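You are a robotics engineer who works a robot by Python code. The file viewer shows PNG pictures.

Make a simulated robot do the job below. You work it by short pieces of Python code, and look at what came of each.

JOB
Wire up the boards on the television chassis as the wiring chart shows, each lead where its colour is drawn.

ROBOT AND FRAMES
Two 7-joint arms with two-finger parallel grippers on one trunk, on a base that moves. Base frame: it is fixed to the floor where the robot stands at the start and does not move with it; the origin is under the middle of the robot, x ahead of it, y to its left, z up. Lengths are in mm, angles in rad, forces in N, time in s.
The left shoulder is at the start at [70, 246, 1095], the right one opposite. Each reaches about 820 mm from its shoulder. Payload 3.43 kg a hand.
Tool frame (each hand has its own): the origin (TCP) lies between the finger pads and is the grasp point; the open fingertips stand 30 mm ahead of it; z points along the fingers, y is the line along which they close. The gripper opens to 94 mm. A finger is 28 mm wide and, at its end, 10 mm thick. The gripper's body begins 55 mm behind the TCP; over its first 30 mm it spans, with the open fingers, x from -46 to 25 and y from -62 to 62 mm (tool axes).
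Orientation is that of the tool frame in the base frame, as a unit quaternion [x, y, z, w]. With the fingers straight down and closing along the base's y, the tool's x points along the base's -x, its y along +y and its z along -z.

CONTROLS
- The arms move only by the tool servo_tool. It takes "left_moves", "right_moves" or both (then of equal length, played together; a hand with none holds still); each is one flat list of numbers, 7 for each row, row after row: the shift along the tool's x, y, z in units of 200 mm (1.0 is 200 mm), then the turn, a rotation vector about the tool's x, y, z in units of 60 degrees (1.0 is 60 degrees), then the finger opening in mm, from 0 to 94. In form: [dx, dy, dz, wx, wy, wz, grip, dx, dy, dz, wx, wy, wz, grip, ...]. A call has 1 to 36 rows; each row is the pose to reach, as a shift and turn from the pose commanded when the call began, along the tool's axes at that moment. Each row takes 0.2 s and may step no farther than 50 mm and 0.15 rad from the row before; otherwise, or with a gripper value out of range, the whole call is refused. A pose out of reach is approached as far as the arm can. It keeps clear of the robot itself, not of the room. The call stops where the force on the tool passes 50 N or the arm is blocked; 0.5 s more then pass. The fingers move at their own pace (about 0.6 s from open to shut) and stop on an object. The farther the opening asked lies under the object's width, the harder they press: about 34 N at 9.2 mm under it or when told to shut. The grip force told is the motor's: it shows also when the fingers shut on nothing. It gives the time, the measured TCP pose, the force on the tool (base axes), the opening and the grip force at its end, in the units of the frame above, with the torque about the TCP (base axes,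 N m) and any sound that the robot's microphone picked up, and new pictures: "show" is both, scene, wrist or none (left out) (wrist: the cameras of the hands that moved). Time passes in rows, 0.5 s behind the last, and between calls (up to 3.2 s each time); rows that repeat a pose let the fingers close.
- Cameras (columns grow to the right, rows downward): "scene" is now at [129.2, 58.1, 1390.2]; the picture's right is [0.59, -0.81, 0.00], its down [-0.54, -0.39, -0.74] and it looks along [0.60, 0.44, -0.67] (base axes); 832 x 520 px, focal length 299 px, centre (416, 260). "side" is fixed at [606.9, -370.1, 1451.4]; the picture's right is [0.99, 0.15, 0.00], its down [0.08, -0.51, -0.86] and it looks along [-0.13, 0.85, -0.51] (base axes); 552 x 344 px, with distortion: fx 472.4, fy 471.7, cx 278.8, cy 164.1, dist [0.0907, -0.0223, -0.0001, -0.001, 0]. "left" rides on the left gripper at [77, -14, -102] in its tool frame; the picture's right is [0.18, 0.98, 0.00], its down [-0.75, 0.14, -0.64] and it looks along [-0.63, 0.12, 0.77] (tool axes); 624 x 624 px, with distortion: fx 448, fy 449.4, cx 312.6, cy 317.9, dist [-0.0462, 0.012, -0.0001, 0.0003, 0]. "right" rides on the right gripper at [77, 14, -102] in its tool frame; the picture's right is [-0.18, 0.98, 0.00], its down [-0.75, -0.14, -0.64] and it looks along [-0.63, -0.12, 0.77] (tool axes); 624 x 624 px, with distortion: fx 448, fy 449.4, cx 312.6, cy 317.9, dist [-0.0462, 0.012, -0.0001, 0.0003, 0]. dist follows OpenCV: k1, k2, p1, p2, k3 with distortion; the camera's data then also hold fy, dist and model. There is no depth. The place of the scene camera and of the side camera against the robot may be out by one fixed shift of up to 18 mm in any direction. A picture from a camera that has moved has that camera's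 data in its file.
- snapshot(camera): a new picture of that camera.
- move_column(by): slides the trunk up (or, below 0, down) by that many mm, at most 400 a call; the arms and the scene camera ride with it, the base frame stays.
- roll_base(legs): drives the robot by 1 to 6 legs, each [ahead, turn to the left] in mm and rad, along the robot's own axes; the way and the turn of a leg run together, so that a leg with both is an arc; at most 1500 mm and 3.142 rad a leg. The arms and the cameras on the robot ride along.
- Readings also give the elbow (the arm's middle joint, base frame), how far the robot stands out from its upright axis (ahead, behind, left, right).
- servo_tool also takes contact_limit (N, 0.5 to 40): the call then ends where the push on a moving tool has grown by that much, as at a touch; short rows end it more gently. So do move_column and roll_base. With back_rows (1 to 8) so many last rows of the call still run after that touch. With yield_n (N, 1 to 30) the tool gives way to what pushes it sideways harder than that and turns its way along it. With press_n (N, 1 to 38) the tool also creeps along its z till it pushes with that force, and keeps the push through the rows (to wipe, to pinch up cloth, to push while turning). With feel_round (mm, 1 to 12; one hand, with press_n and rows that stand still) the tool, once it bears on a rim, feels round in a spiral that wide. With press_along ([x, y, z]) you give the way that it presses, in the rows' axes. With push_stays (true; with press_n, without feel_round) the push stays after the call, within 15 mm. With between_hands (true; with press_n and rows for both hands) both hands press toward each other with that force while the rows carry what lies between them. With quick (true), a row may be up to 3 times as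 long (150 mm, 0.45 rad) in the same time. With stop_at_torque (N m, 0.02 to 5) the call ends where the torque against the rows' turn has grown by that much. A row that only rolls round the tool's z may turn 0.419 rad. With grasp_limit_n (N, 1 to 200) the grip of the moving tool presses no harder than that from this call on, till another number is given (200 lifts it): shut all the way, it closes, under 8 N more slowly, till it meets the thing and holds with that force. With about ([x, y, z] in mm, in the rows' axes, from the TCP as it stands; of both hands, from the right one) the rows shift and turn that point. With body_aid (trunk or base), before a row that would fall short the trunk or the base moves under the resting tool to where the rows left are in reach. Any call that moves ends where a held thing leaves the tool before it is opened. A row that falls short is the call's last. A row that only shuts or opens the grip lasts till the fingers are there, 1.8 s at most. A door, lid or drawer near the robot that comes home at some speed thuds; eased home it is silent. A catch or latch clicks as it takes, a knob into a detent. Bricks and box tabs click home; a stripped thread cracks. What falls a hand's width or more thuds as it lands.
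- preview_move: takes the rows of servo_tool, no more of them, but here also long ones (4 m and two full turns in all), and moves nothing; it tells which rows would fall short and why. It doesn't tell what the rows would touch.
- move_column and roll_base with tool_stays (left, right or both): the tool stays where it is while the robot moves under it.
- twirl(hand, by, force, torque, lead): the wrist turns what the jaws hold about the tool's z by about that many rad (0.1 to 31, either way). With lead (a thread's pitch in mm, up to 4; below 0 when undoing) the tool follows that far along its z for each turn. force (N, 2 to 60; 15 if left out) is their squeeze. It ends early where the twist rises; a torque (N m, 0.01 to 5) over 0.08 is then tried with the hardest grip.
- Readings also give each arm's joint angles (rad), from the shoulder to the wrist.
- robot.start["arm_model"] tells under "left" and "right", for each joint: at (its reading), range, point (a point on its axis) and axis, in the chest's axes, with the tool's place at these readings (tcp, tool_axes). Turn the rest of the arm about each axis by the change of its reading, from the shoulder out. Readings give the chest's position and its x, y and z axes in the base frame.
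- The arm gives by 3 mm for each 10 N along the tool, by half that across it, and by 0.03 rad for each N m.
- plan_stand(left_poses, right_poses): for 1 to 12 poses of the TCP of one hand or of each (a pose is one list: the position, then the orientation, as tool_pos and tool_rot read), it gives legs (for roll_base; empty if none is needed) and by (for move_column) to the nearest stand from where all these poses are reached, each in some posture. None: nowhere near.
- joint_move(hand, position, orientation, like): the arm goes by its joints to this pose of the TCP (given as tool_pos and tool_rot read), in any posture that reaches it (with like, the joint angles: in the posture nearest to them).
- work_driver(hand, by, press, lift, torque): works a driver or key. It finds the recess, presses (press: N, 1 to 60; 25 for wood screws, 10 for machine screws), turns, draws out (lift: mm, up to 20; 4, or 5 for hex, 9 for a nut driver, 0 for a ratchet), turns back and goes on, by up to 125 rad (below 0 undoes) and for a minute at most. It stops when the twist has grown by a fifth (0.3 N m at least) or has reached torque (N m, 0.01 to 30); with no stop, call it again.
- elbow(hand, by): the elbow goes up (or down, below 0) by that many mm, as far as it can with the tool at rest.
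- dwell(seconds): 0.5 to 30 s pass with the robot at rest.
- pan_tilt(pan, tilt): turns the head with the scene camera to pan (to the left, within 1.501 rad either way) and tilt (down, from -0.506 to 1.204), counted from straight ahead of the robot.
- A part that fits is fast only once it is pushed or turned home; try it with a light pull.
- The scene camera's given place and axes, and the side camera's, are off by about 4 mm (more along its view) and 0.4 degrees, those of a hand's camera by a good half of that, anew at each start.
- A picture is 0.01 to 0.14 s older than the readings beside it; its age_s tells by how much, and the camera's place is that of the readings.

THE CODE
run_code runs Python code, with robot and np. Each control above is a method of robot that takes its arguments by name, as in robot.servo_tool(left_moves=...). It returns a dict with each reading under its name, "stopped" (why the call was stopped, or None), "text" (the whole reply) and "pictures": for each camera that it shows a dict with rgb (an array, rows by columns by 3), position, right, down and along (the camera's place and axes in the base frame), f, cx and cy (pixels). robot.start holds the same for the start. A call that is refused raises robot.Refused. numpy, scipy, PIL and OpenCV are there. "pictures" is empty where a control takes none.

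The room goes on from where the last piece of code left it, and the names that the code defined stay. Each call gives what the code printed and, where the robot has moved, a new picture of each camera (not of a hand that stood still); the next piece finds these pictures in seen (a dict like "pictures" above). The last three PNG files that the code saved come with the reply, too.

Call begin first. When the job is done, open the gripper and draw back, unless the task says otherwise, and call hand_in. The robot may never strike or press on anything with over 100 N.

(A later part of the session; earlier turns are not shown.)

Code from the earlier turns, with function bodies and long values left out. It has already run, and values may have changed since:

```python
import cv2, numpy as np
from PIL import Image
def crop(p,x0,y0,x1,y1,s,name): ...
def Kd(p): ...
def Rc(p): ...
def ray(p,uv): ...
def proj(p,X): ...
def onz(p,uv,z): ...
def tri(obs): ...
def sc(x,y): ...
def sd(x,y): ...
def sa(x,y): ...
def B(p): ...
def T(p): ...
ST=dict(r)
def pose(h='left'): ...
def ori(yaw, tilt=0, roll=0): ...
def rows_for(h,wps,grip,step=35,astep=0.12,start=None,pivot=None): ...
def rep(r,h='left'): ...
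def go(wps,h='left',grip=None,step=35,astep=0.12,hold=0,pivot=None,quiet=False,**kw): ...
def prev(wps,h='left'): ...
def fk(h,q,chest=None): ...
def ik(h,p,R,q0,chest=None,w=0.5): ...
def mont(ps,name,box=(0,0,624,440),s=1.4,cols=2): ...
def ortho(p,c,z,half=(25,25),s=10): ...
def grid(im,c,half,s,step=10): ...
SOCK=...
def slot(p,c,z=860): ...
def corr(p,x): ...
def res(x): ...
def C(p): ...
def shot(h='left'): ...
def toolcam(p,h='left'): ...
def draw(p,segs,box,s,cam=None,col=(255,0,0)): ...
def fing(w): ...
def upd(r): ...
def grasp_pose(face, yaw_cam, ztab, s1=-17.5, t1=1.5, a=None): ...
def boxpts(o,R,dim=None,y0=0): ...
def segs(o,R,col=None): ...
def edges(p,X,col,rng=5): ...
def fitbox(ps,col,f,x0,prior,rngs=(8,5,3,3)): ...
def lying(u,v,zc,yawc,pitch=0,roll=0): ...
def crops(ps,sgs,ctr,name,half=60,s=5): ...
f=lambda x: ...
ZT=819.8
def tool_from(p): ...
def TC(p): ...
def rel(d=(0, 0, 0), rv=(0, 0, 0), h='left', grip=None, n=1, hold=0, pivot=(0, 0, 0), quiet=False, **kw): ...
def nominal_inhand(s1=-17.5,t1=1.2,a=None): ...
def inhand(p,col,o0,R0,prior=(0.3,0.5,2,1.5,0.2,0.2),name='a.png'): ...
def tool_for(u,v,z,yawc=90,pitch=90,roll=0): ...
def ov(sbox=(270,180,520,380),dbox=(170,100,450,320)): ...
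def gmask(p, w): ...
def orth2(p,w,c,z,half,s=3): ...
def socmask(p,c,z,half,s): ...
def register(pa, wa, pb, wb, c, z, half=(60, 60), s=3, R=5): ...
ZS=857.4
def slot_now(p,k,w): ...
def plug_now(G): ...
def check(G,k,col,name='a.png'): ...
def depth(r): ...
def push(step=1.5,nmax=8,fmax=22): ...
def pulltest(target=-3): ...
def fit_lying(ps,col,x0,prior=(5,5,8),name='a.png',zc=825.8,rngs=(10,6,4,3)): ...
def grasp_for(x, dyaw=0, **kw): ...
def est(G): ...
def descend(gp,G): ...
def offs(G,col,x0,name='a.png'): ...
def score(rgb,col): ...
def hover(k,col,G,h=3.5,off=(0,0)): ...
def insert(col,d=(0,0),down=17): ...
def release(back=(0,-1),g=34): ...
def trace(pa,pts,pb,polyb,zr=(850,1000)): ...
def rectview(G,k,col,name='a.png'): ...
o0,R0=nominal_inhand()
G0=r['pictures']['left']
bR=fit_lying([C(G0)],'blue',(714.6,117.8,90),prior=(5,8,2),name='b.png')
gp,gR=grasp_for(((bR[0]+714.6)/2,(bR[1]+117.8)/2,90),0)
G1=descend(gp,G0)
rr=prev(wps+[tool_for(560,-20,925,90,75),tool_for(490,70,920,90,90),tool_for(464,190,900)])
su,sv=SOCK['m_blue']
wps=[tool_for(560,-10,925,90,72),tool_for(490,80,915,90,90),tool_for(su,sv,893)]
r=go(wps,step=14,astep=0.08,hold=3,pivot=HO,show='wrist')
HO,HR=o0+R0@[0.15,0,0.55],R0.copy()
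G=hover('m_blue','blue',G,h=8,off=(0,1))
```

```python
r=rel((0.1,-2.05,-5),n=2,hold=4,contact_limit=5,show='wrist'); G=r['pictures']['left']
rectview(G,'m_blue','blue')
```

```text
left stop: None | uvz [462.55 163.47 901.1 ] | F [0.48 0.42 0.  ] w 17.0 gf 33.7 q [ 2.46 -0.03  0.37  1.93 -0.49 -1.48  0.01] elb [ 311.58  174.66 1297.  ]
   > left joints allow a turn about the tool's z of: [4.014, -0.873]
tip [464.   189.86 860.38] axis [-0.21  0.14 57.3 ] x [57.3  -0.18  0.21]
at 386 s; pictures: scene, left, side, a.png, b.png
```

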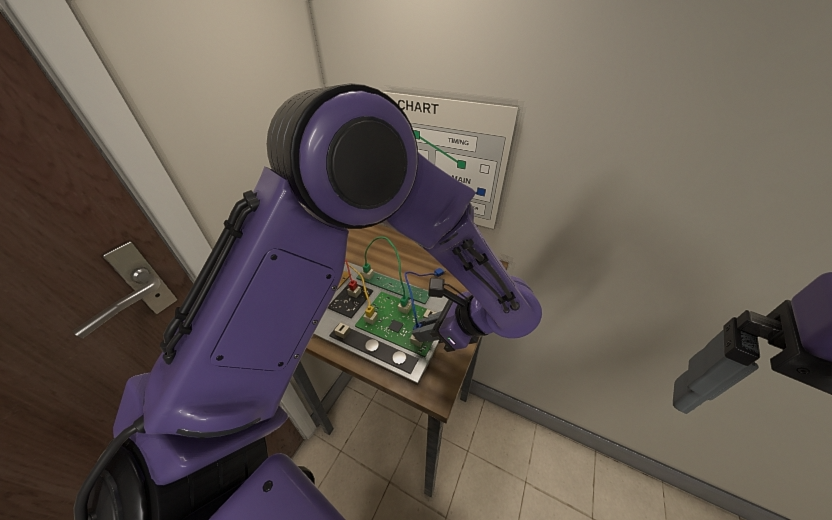

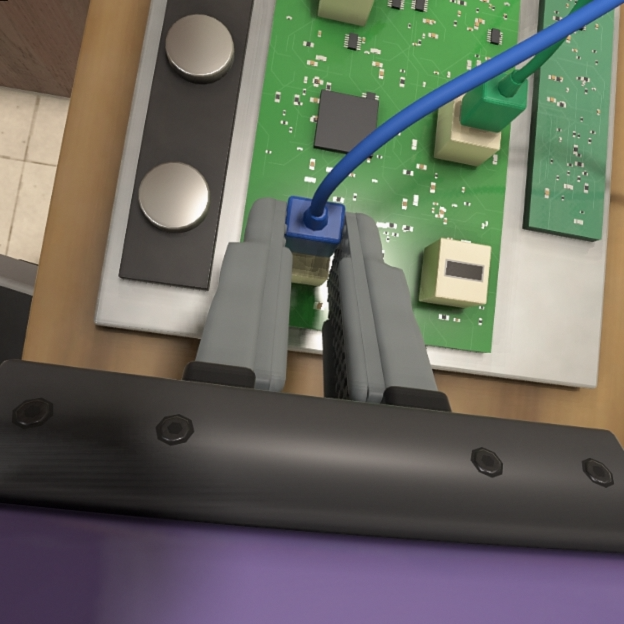

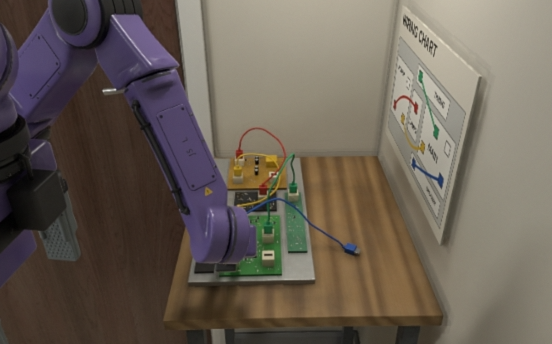

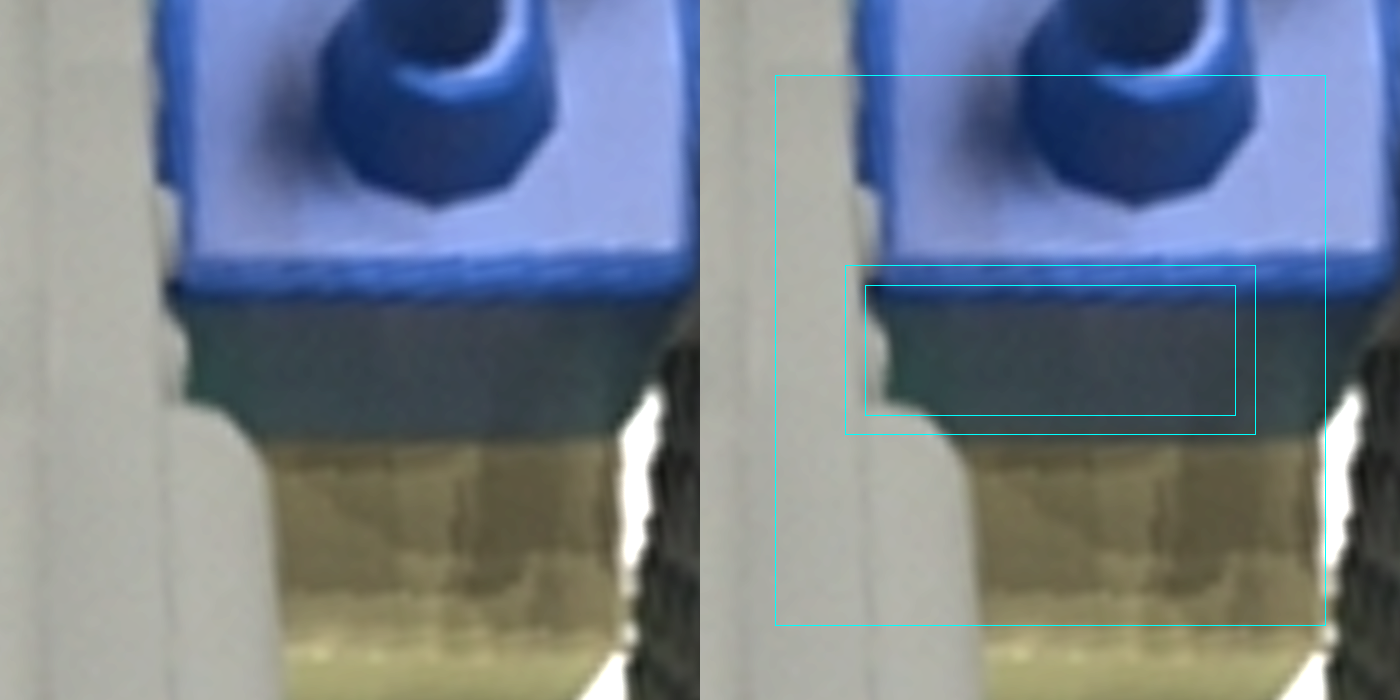

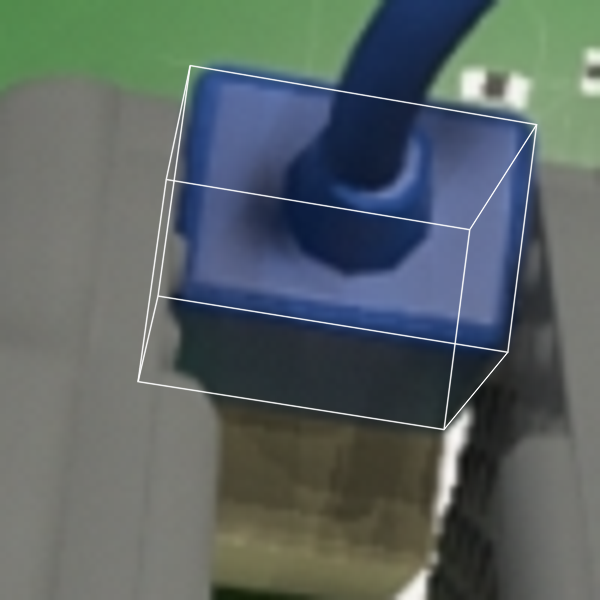

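```python
G,ok=insert('blue',(0.2,-0.4),down=15); print(ok)
if ok:
    G=pulltest(); release(g=30)
    r=go([(B((560,100,1010)),ori(90,30)),(B((670,130,960)),ori(90,30))],grip=80,hold=3,show='wrist'); Ga=r['pictures']['left']
    Image.fromarray(grid(ortho(C(Ga),(670,215),831.8,(80,60),8),(670,215),(80,60),8)).save('a.png')
    crop(shot('side'),170,100,450,320,4,'c.png')
```

```text
stopped in row 11 (left hand): the force on the tool changed by as much as was asked; the commanded pose now lies on the row's line, as far along as the tool got []
  face above socket: cam 6.6  reading 6.1 torque [0.05 0.01 0.  ]
0 F [-1.02 -0.02  8.9 ] []  face above socket: cam 6.5  reading 5.9 torque [ 0.21  0.04 -0.02]
1 F [ 0.56  1.42 13.8 ] []  face above socket: cam 4.9  reading 5.7 torque [ 0.3   0.04 -0.05]
2 F [ 1.73 -0.   19.2 ] []  face above socket: cam 6.2  reading 5.6 torque [ 0.46  0.05 -0.01]
3 F [ 0.98  0.94 21.3 ] []  face above socket: cam 7.2  reading 5.6 torque [ 0.56  0.03 -0.02]
4 F [-0.68 -0.39 26.8 ] []  face above socket: cam 6.6  reading 5.5 torque [ 0.63  0.07 -0.02]
False
at 392 s; pictures: scene, left, side
```

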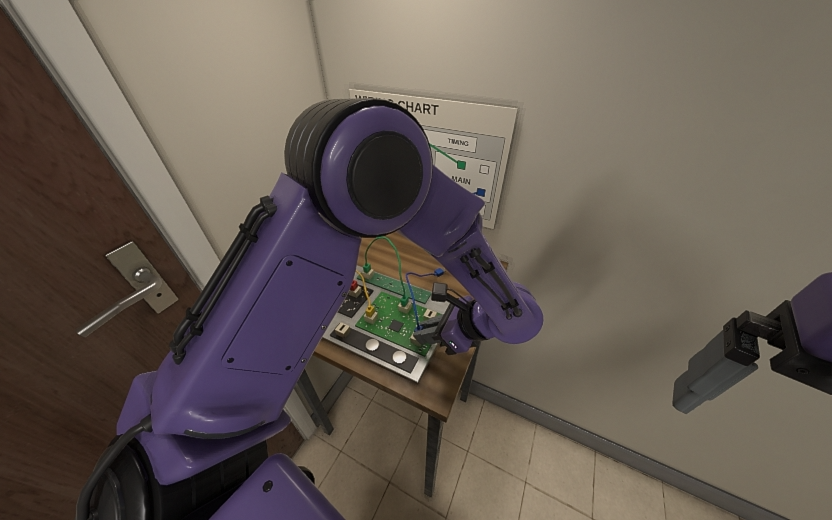

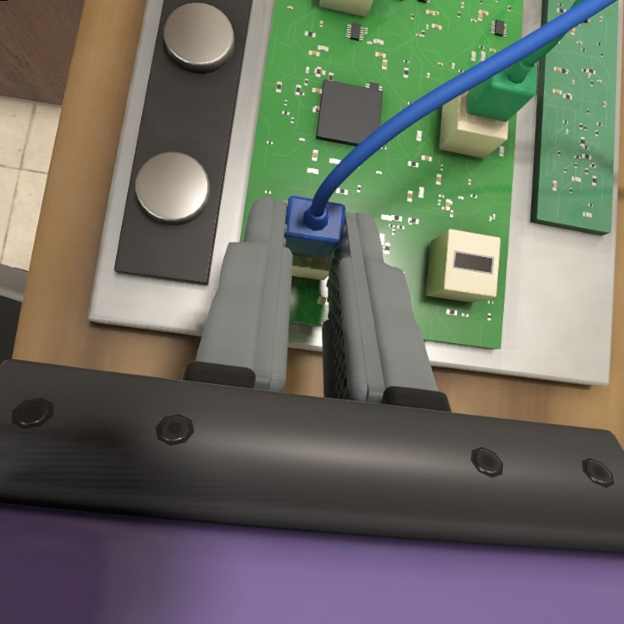

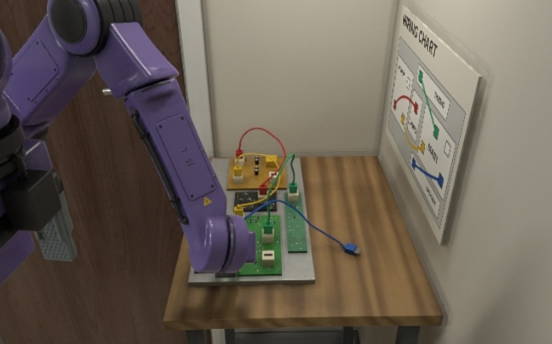

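```python
rectview(G,'m_blue','blue',name='c.png')
r=rel((0,0,22),n=6,hold=4,show='wrist'); G=r['pictures']['left']
rectview(G,'m_blue','blue')
```

```text
tip [462.77 188.06 854.01] axis [-0.41 -1.27 57.28] x [57.3  -0.26  0.4 ]
left stop: None | uvz [462.65 163.45 905.4 ] | F [ 0.28 -0.15 -0.2 ] w 16.9 gf 34.2 q [ 2.48 -0.04  0.37  1.93 -0.47 -1.48 -0.01] elb [ 303.61  172.12 1302.2 ]
   > left joints allow a turn about the tool's z of: [4.014, -0.873]
tip [463.37 187.7  866.56] axis [-0.12  0.15 57.3 ] x [57.3  -0.09  0.12]
at 394 s; pictures: scene, left, side, c.png, a.png, b.png
```

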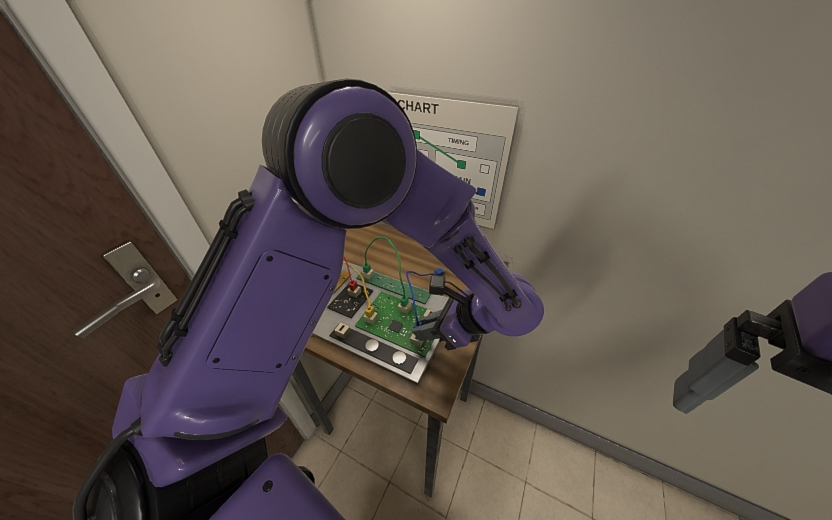

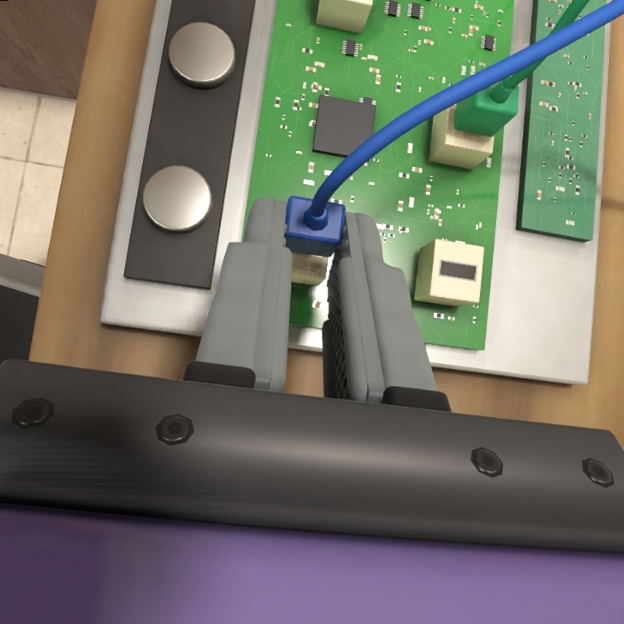

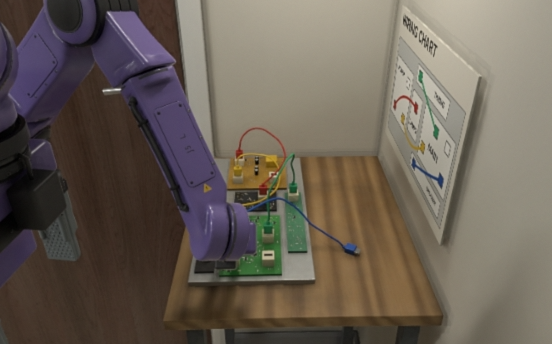

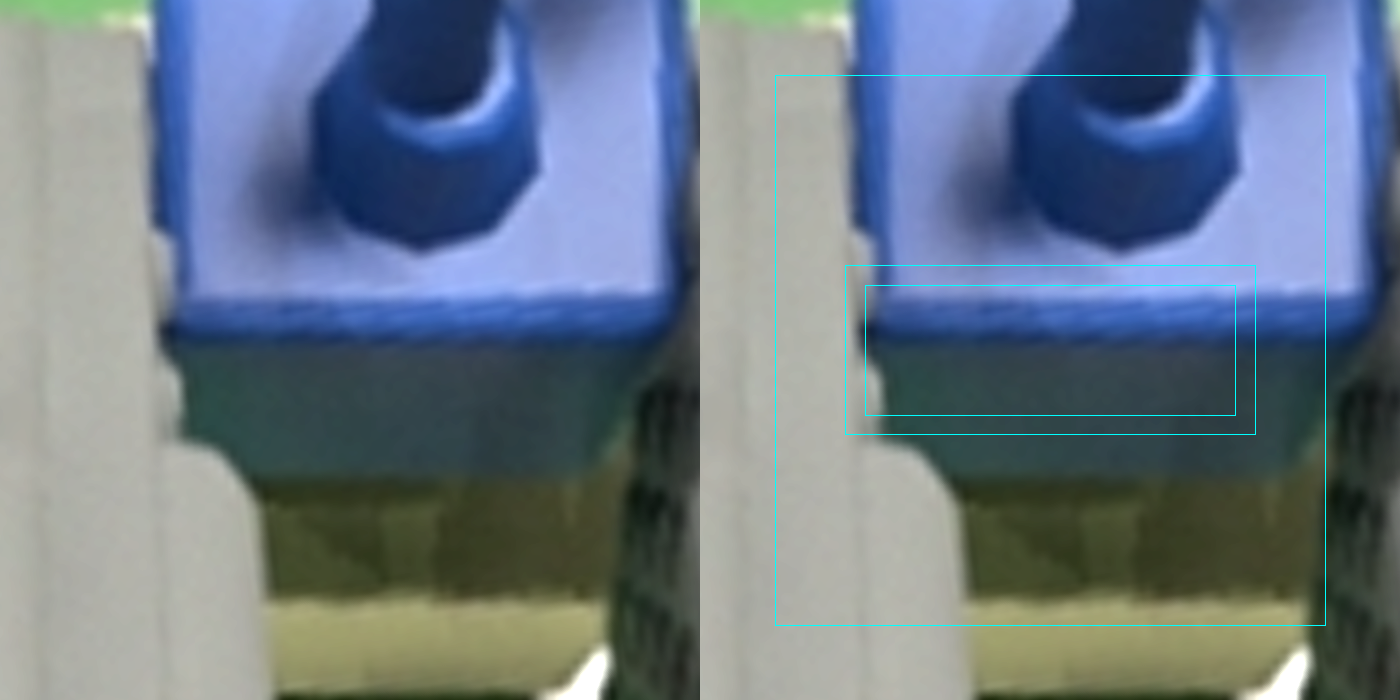

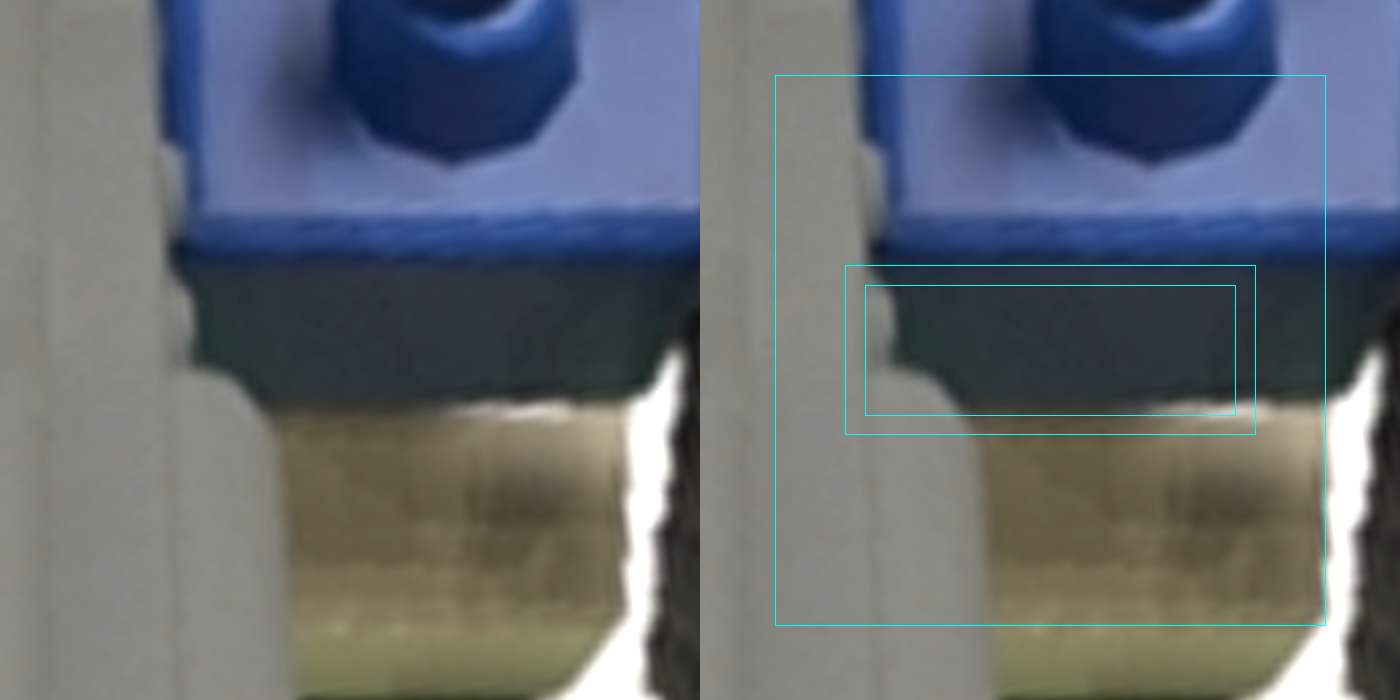

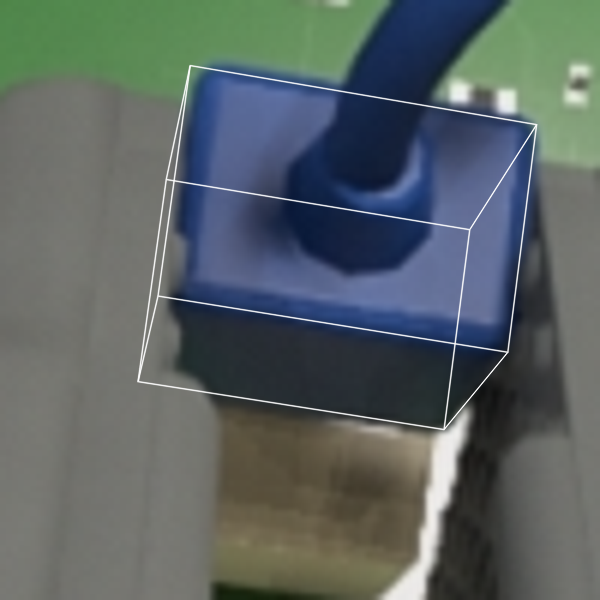

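```python
r=rel((0.55,0.9,-7.5),n=3,hold=5,contact_limit=4,show='wrist'); G=r['pictures']['left']
rectview(G,'m_blue','blue')
```

```text
left stop: None | uvz [464.36 163.35 896.3 ] | F [-1.12 -0.   -0.5 ] w 16.9 gf 34.1 q [ 2.45 -0.04  0.36  1.92 -0.48 -1.46 -0.  ] elb [ 310.7   174.31 1297.3 ]
   > left joints allow a turn about the tool's z of: [4.014, -0.873]
tip [464.31 188.16 858.69] axis [-0.13  0.1  57.3 ] x [57.3  -0.14  0.13]
at 396 s; pictures: scene, left, side, a.png, b.png
```

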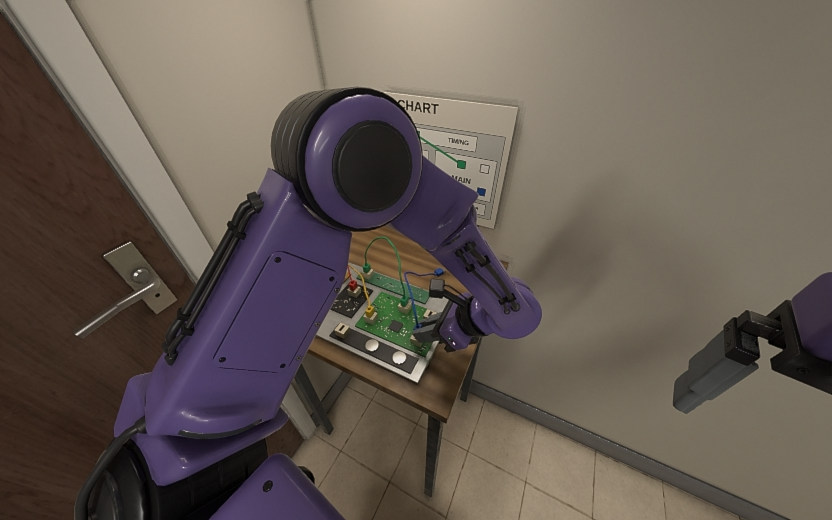

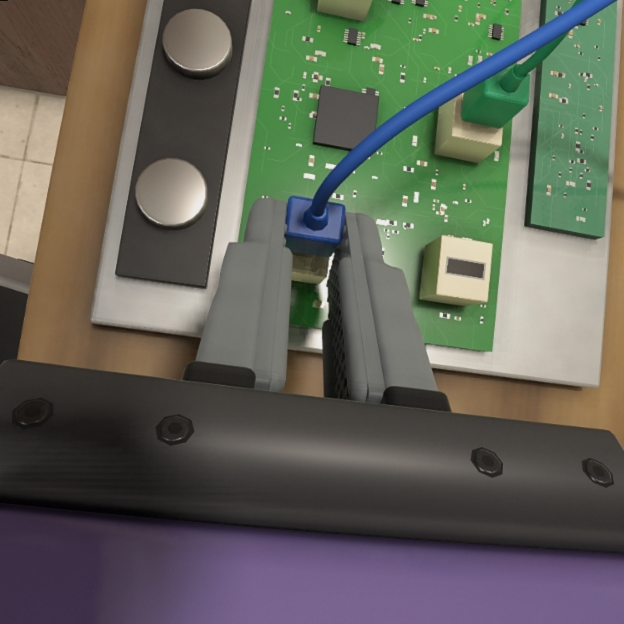

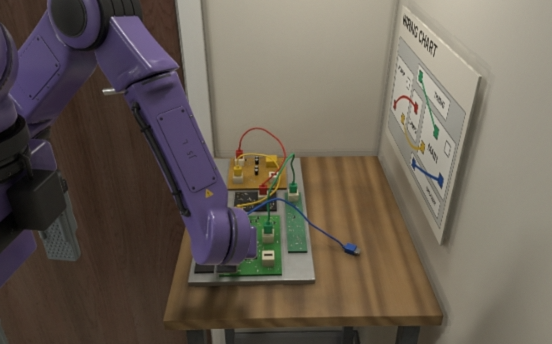

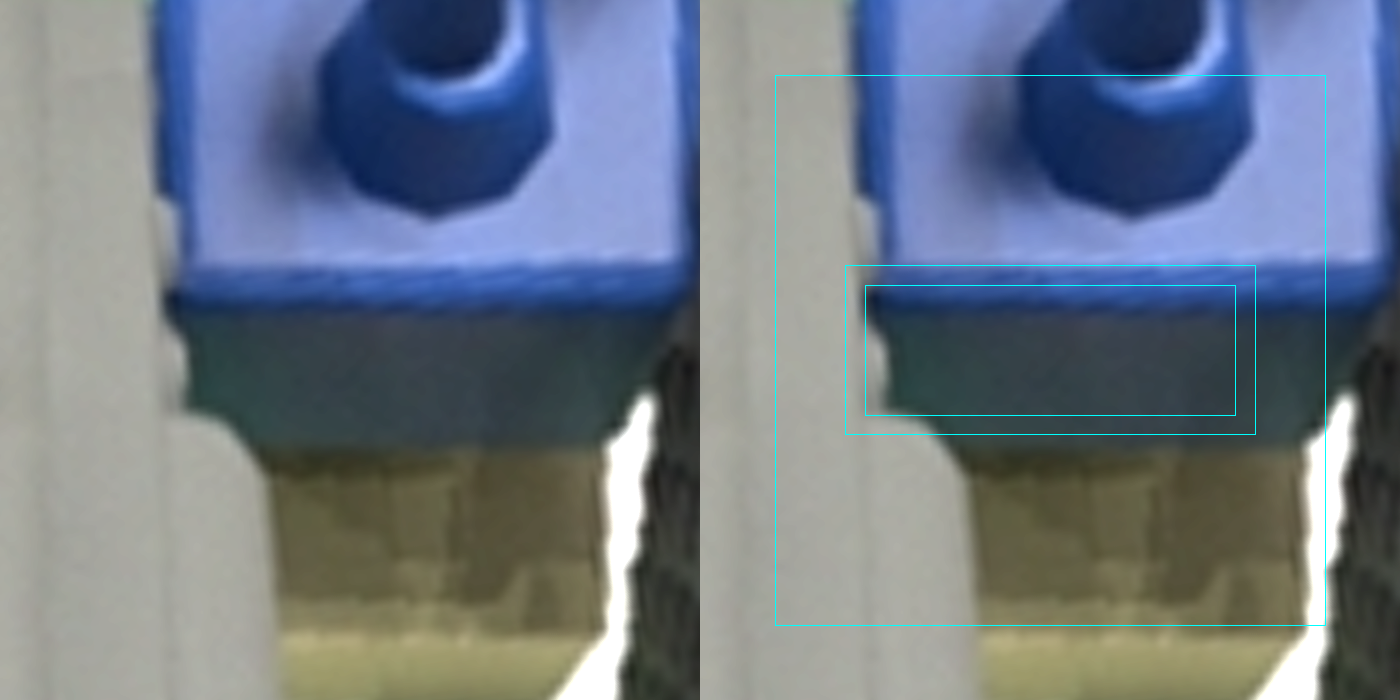

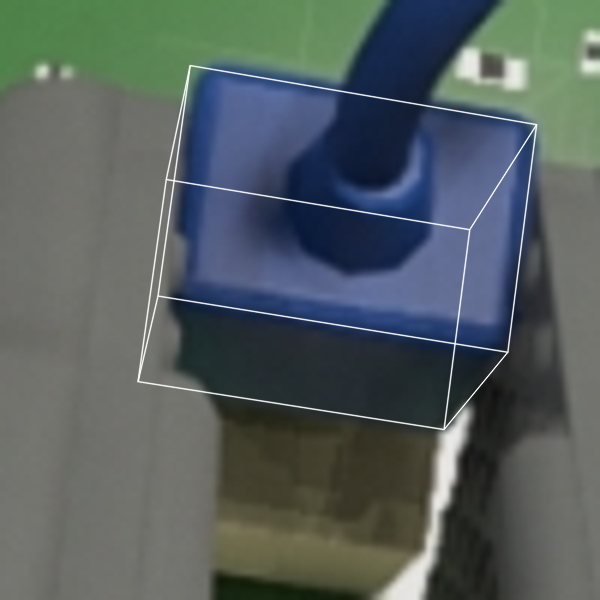

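```python
def insert(col,d=(0,0),down=13,hmax=5.0):
    r=rel((d[0],d[1],0),hold=1,quiet=True)
    r=rel((0,0,-down),n=down,contact_limit=6,show='wrist',quiet=True); print(r['stopped'],[l for l in r['text'].split('\n') if 'heard' in l]); G=depth(r)
    hh=T(est(G)[0]+est(G)[1]@HO)[2]-ZS
    if hh>hmax: print('NOT ENTERED',hh); return G,False
    snap='snap' in r['text']
    for i in range(10):
        r=rel((0,0,-2),hold=2,quiet=True,show='wrist'); F=T(ST['left_wrist_force']); hd=[l for l in r['text'].split('\n') if 'heard' in l]
        print(i,'F',F,hd,end=''); G=depth(r); snap|=any('snap' in l for l in hd)
        if r['stopped'] or F[2]>16 or (snap and F[2]>13): break
    return G,snap
G,ok=insert('blue',(-0.2,0.7)); print(ok)
if ok: G=pulltest()
rectview(G,'m_blue','blue')
```

```text
stopped in row 11 (left hand): the force on the tool changed by as much as was asked; the commanded pose now lies on the row's line, as far along as the tool got []
  face above socket: cam 3.3  reading 2.5 torque [ 0.01 -0.02  0.02]
0 F [-0.41 -0.03  3.2 ] []  face above socket: cam 4.7  reading 2.6 torque [ 0.07 -0.01  0.  ]
1 F [-0.16  0.84  7.7 ] []  face above socket: cam 4.0  reading 2.3 torque [ 0.2  -0.01  0.02]
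2 F [-0.25  0.86 10.7 ] []  face above socket: cam 2.3  reading 2.1 torque [0.33 0.01 0.03]
3 F [-1.1   1.21  9.1 ] []  face above socket: cam -0.2  reading -1.9 torque [0.25 0.02 0.03]
4 F [-0.03  2.14 17.5 ] []  face above socket: cam -1.3  reading -1.9 torque [0.37 0.12 0.01]
False
tip [463.32 190.56 846.11] axis [-0.27 -0.68 57.3 ] x [57.3  -0.26  0.27]
at 403 s; pictures: scene, left, side, a.png, b.png
```

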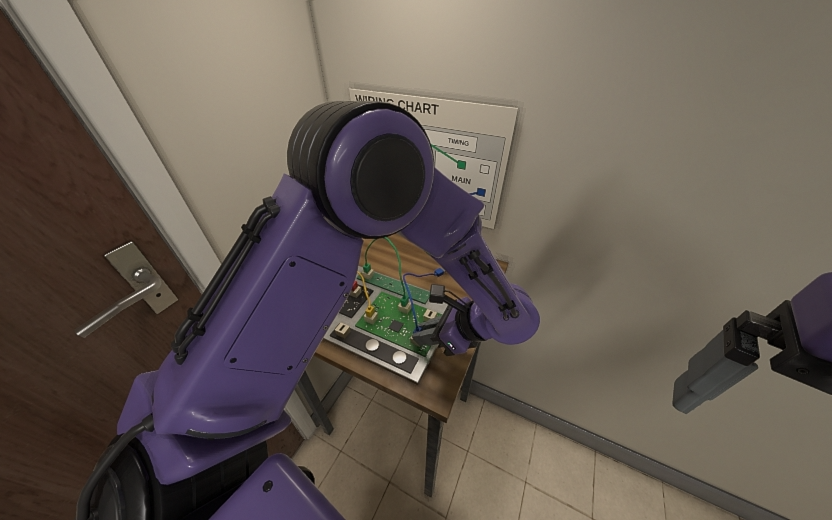

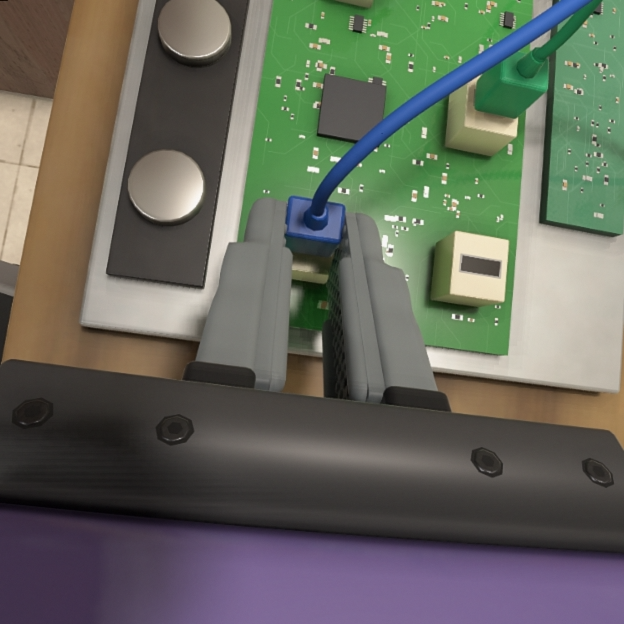

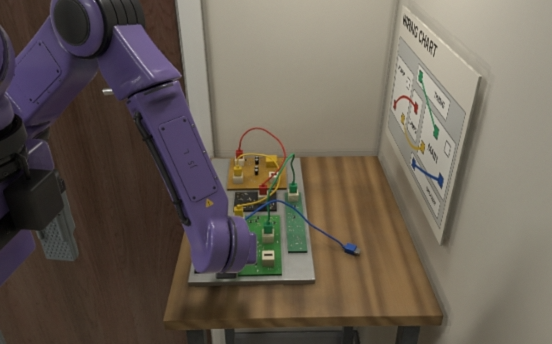

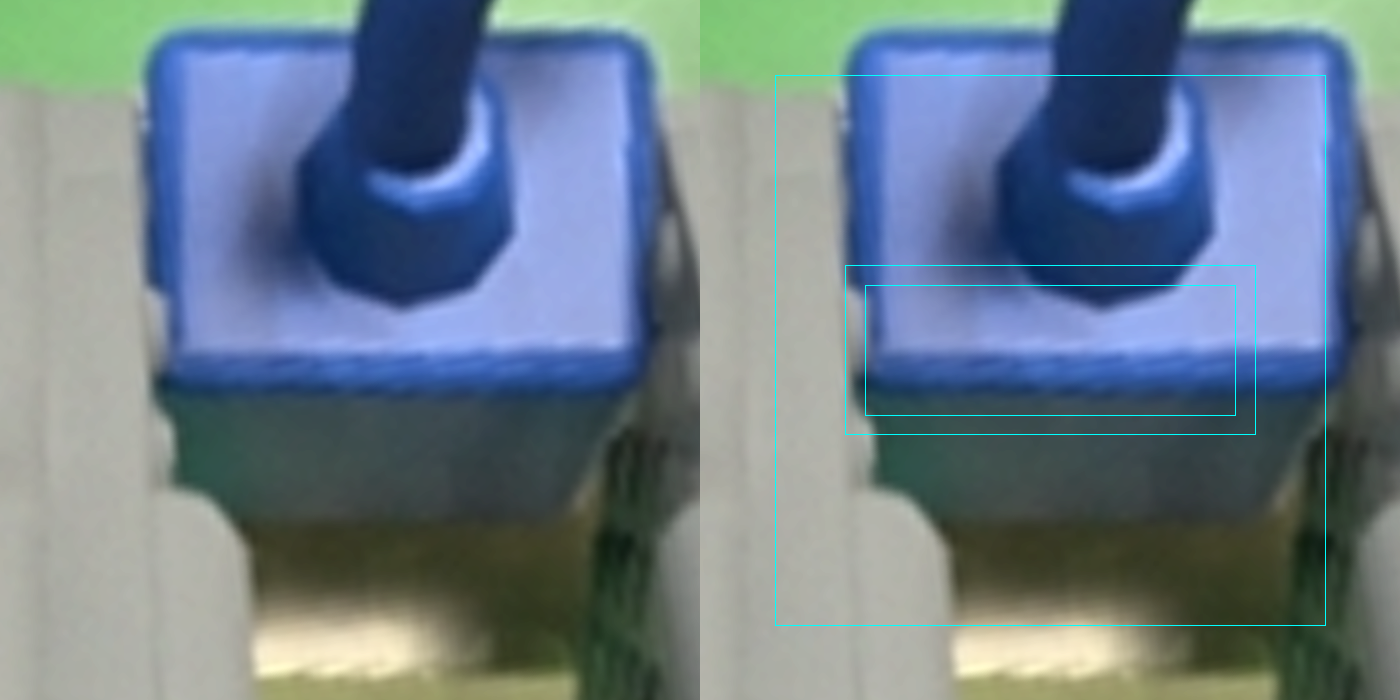

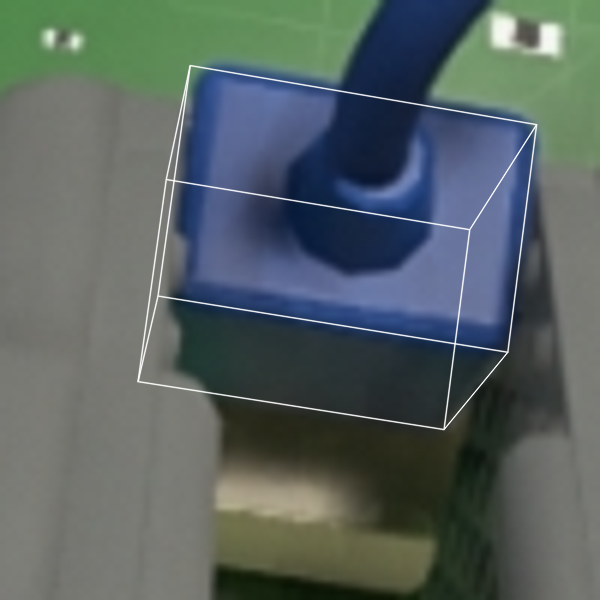

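```python
r=rel((0,0,-1.5),hold=4,show='wrist'); G=depth(r)
G=pulltest(target=-4.5)
```

```text
left stop: None | uvz [463.67 164.08 884.5 ] | F [ 0.62  2.33 20.2 ] w 16.9 gf 34.5 q [ 2.41 -0.07  0.35  1.91 -0.5  -1.45  0.01] elb [ 317.16  163.21 1290.6 ]
   > left joints allow a turn about the tool's z of: [4.014, -0.698]
  face above socket: cam -0.6  reading -1.9 torque [0.44 0.12 0.03]
pull F [-0.71  1.14  8.6 ] ['heard: snap']  face above socket: cam -0.2  reading -1.9 torque [0.26 0.02 0.02]
pull F [-1.63  2.83 -2.4 ] []  face above socket: cam -0.5  reading -1.9 torque [-0.02  0.05  0.02]
pull F [-1.63  1.1  -6.5 ] []  face above socket: cam -0.7  reading -1.9 torque [-0.1   0.07  0.05]
relax F [-1.85  2.16  2.8 ]  face above socket: cam -0.3  reading -1.9 torque [0.11 0.07 0.07]
at 407 s; pictures: scene, side
```

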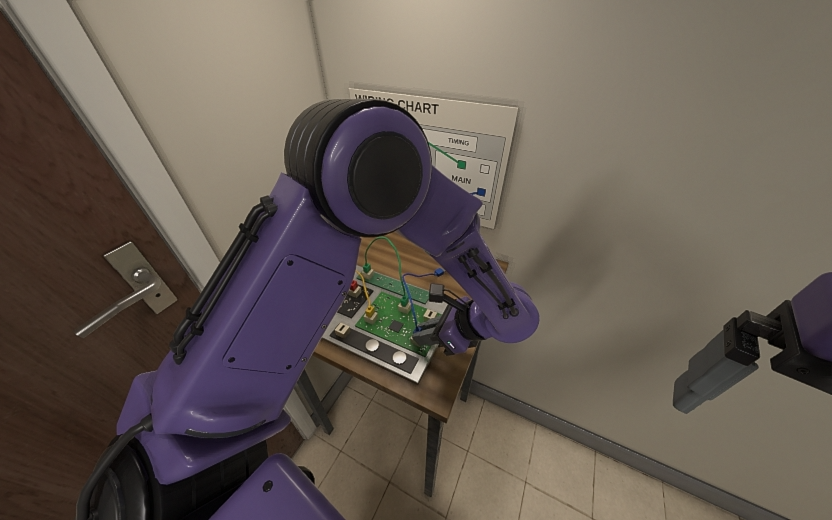

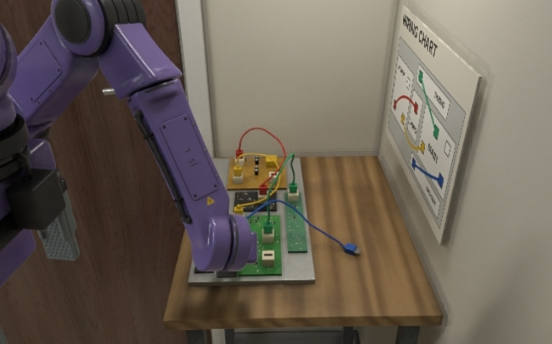

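```python
release(g=30)
r=go([(B((560,100,1020)),ori(90,30)),(B((670,140,980)),ori(90,30))],grip=80,hold=3,show='wrist'); Ga=r['pictures']['left']
r=go([(B((700,170,930)),ori(90,30))],hold=3,show='wrist'); Gb=r['pictures']['left']
Image.fromarray(np.hstack([grid(ortho(C(g),(680,220),831.8,(50,45),8),(680,220),(50,45),8) for g in (Ga,Gb)])).save('a.png')
mont([Ga],'b.png',cols=1)
```

```text
left stop: None | uvz [669.67 141.88 981.3 ] | F [-0.62  0.52 -0.2 ] w 80.1 gf 0.1 q [ 2.1   0.04  0.39  0.89 -0.24 -1.86 -0.44] elb [ 371.04  184.61 1218.1 ]
   > left joints allow a turn about the tool's z of: [3.316, -3.84]
left stop: None | uvz [698.06 170.15 929.2 ] | F [0.46 0.32 0.2 ] w 80.1 gf 0.1 q [ 1.93  0.05  0.36  0.71 -0.3  -1.78 -0.54] elb [ 388.86  186.01 1168.3 ]
   > left joints allow a turn about the tool's z of: [2.618, -3.84]
at 414 s; pictures: scene, left, side, a.png, b.png
```

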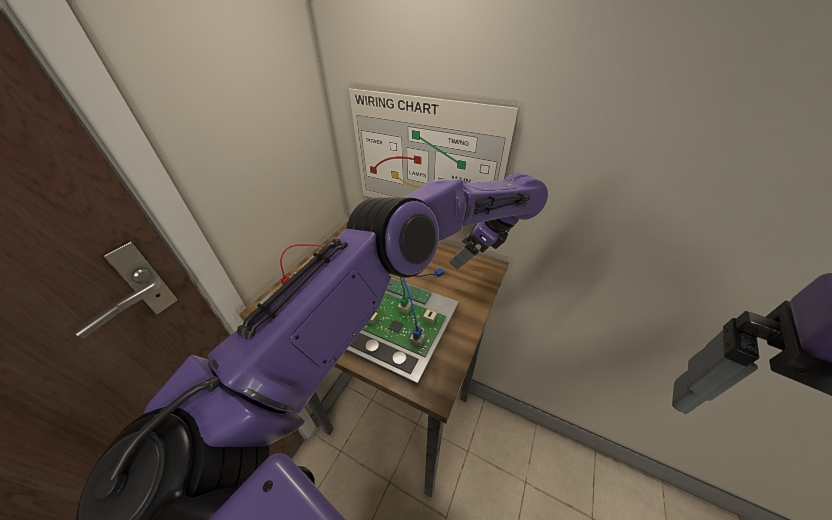

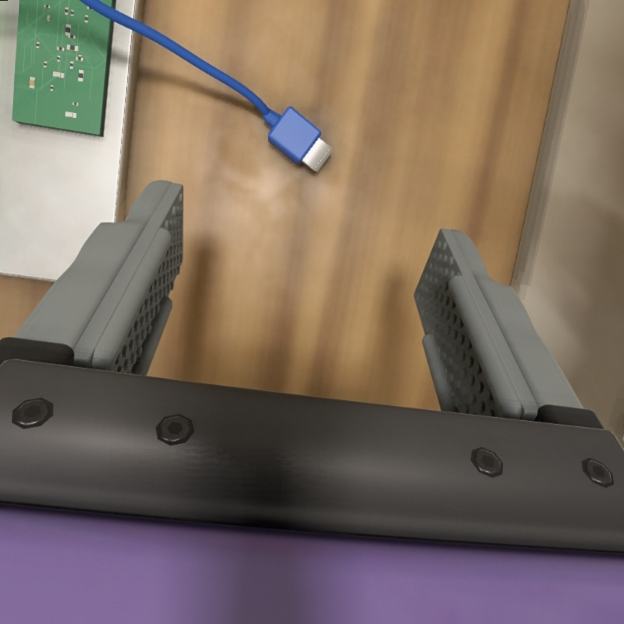

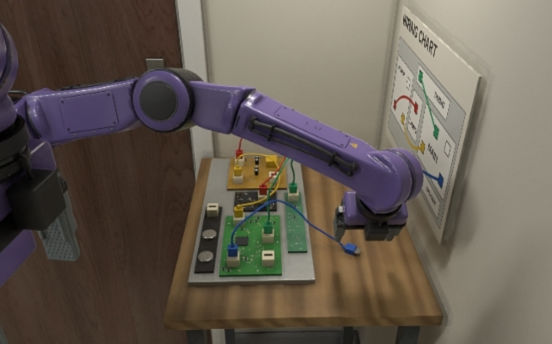

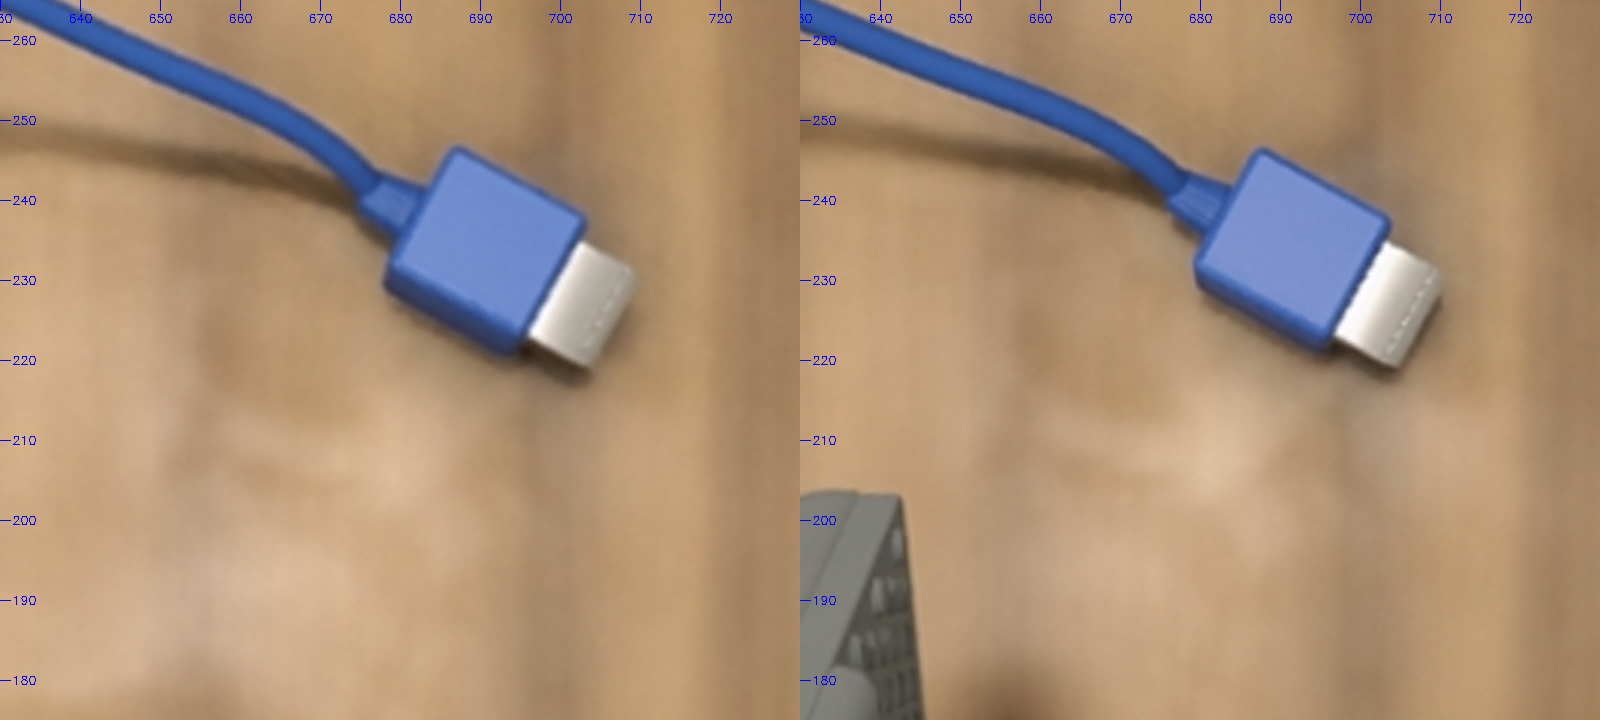

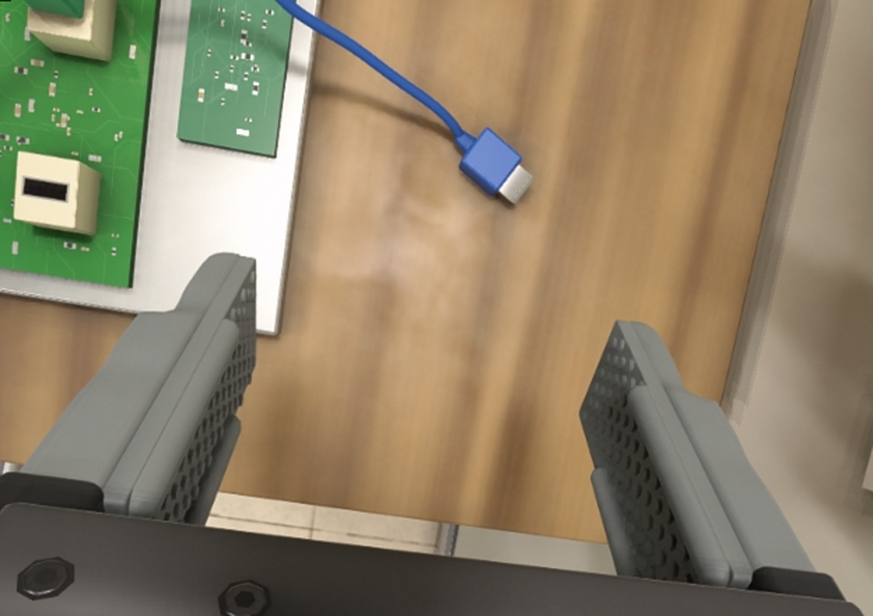

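```python
bL=fit_lying([C(Ga),C(Gb)],'blue',(699.7,229.8,151),name=None)
e=lambda a: np.array([np.cos(np.radians(a)),np.sin(np.radians(a))])
c0=bL[:2]+9*e(bL[2]); R1=ori(bL[2],0); p1=B((c0[0],c0[1],ZT+32.5))
c1=np.array([684,152.]); R2=ori(210,0); p2=B((c1[0],c1[1],ZT+36))
rr=prev([(p1+[0,0,90],R1),(p1,R1),(p2,R2)])
if 'every row is in reach' in rr['text']:
    r=go([(p1+[0,0,90],R1),(p1+[0,0,25],R1)],grip=36,step=25,hold=3,show='wrist'); G0=r['pictures']['left']
    d=T(p1-est(G0)[0]); print(d)
    r=rel(d,n=8,hold=2,contact_limit=3,show='wrist')
```

```text
blue fit [699.89 230.21 150.92] n [26, 35] rms 0.80
every row is in reach
left stop: None | uvz [694.57 234.55 875.6 ] | F [-0.09  0.63 -0.6 ] w 35.4 gf 0.1 q [ 2.01  0.38  0.31  0.95 -0.11 -1.33  0.06] elb [ 382.93  281.22 1185.8 ]
   > left joints allow a turn about the tool's z of: [3.316, -3.316]
[ -1.54   0.38 -24.45]
left stop: None | uvz [692.71 235.49 853.1 ] | F [-0.54 -0.21  1.1 ] w 35.4 gf 0.0 q [ 1.97  0.38  0.31  0.95 -0.13 -1.28  0.04] elb [ 387.57  281.61 1177.6 ]
   > left joints allow a turn about the tool's z of: [3.316, -3.316]
at 420 s; pictures: scene, left, side
```

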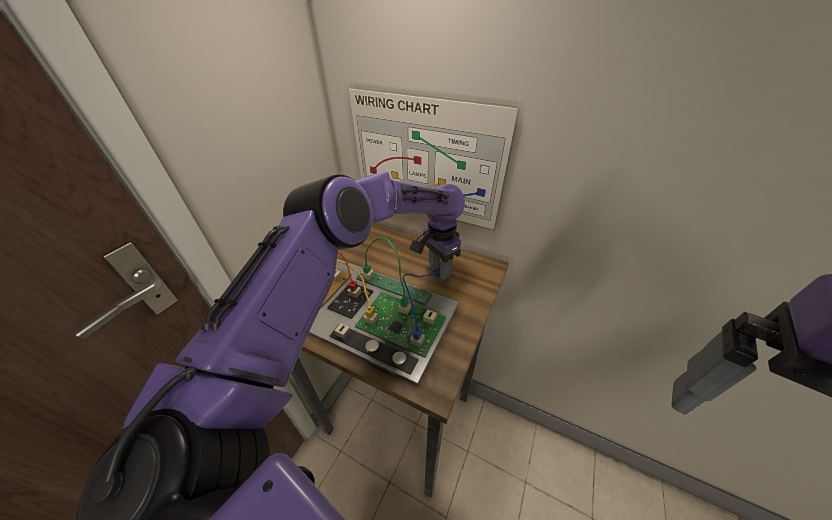

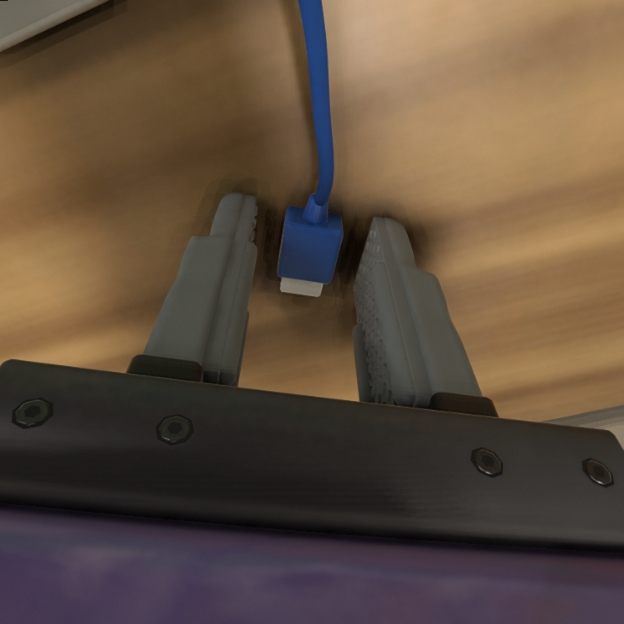

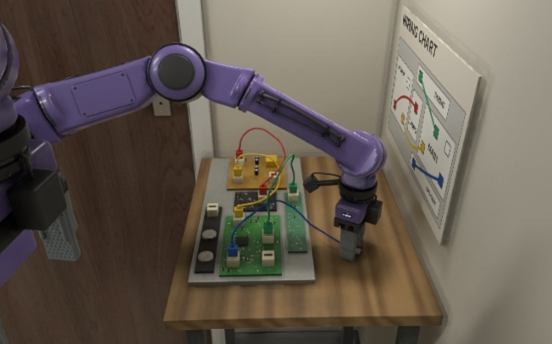

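```python
r=rel(grip=0,hold=5,quiet=True)
r=rel((0,0,6),n=2,quiet=True)
r=rel((2,-90,0),rv=(0,0,68),n=14,hold=2,quiet=True)
r=rel((0,0,0),rv=(0,0,-12),n=3,quiet=True)
r=rel((0,0,-6),n=6,hold=1,contact_limit=2.5,show='wrist')
r=rel(grip=36,hold=4,quiet=True)
r=rel((0,0,50),n=5,hold=3,show='wrist'); Ga=r['pictures']['left']
bL=fit_lying([C(Ga)],'blue',(702,149,203),prior=(8,8,15))
crop(shot('side'),170,100,450,320,4,'c.png')
```

```text
left stop: None | uvz [694.75 144.13 852.1 ] | F [-0.15 -0.28  0.5 ] w 16.7 gf 33.8 q [ 1.94  0.1   0.15  0.87  0.16 -1.28  1.06] elb [ 389.81  207.37 1171.4 ]
   > left joints allow a turn about the tool's z of: [4.538, -2.094]
left stop: None | uvz [693.79 143.89 902.7 ] | F [-0.24  0.35  0.4 ] w 36.1 gf 0.1 q [ 2.04  0.13  0.19  0.89  0.14 -1.38  1.11] elb [ 383.6   215.28 1201.1 ]
   > left joints allow a turn about the tool's z of: [4.538, -2.094]
blue fit [700.06 148.46 209.94] n [39] rms 0.51
at 431 s; pictures: scene, left, side, a.png, c.png
```

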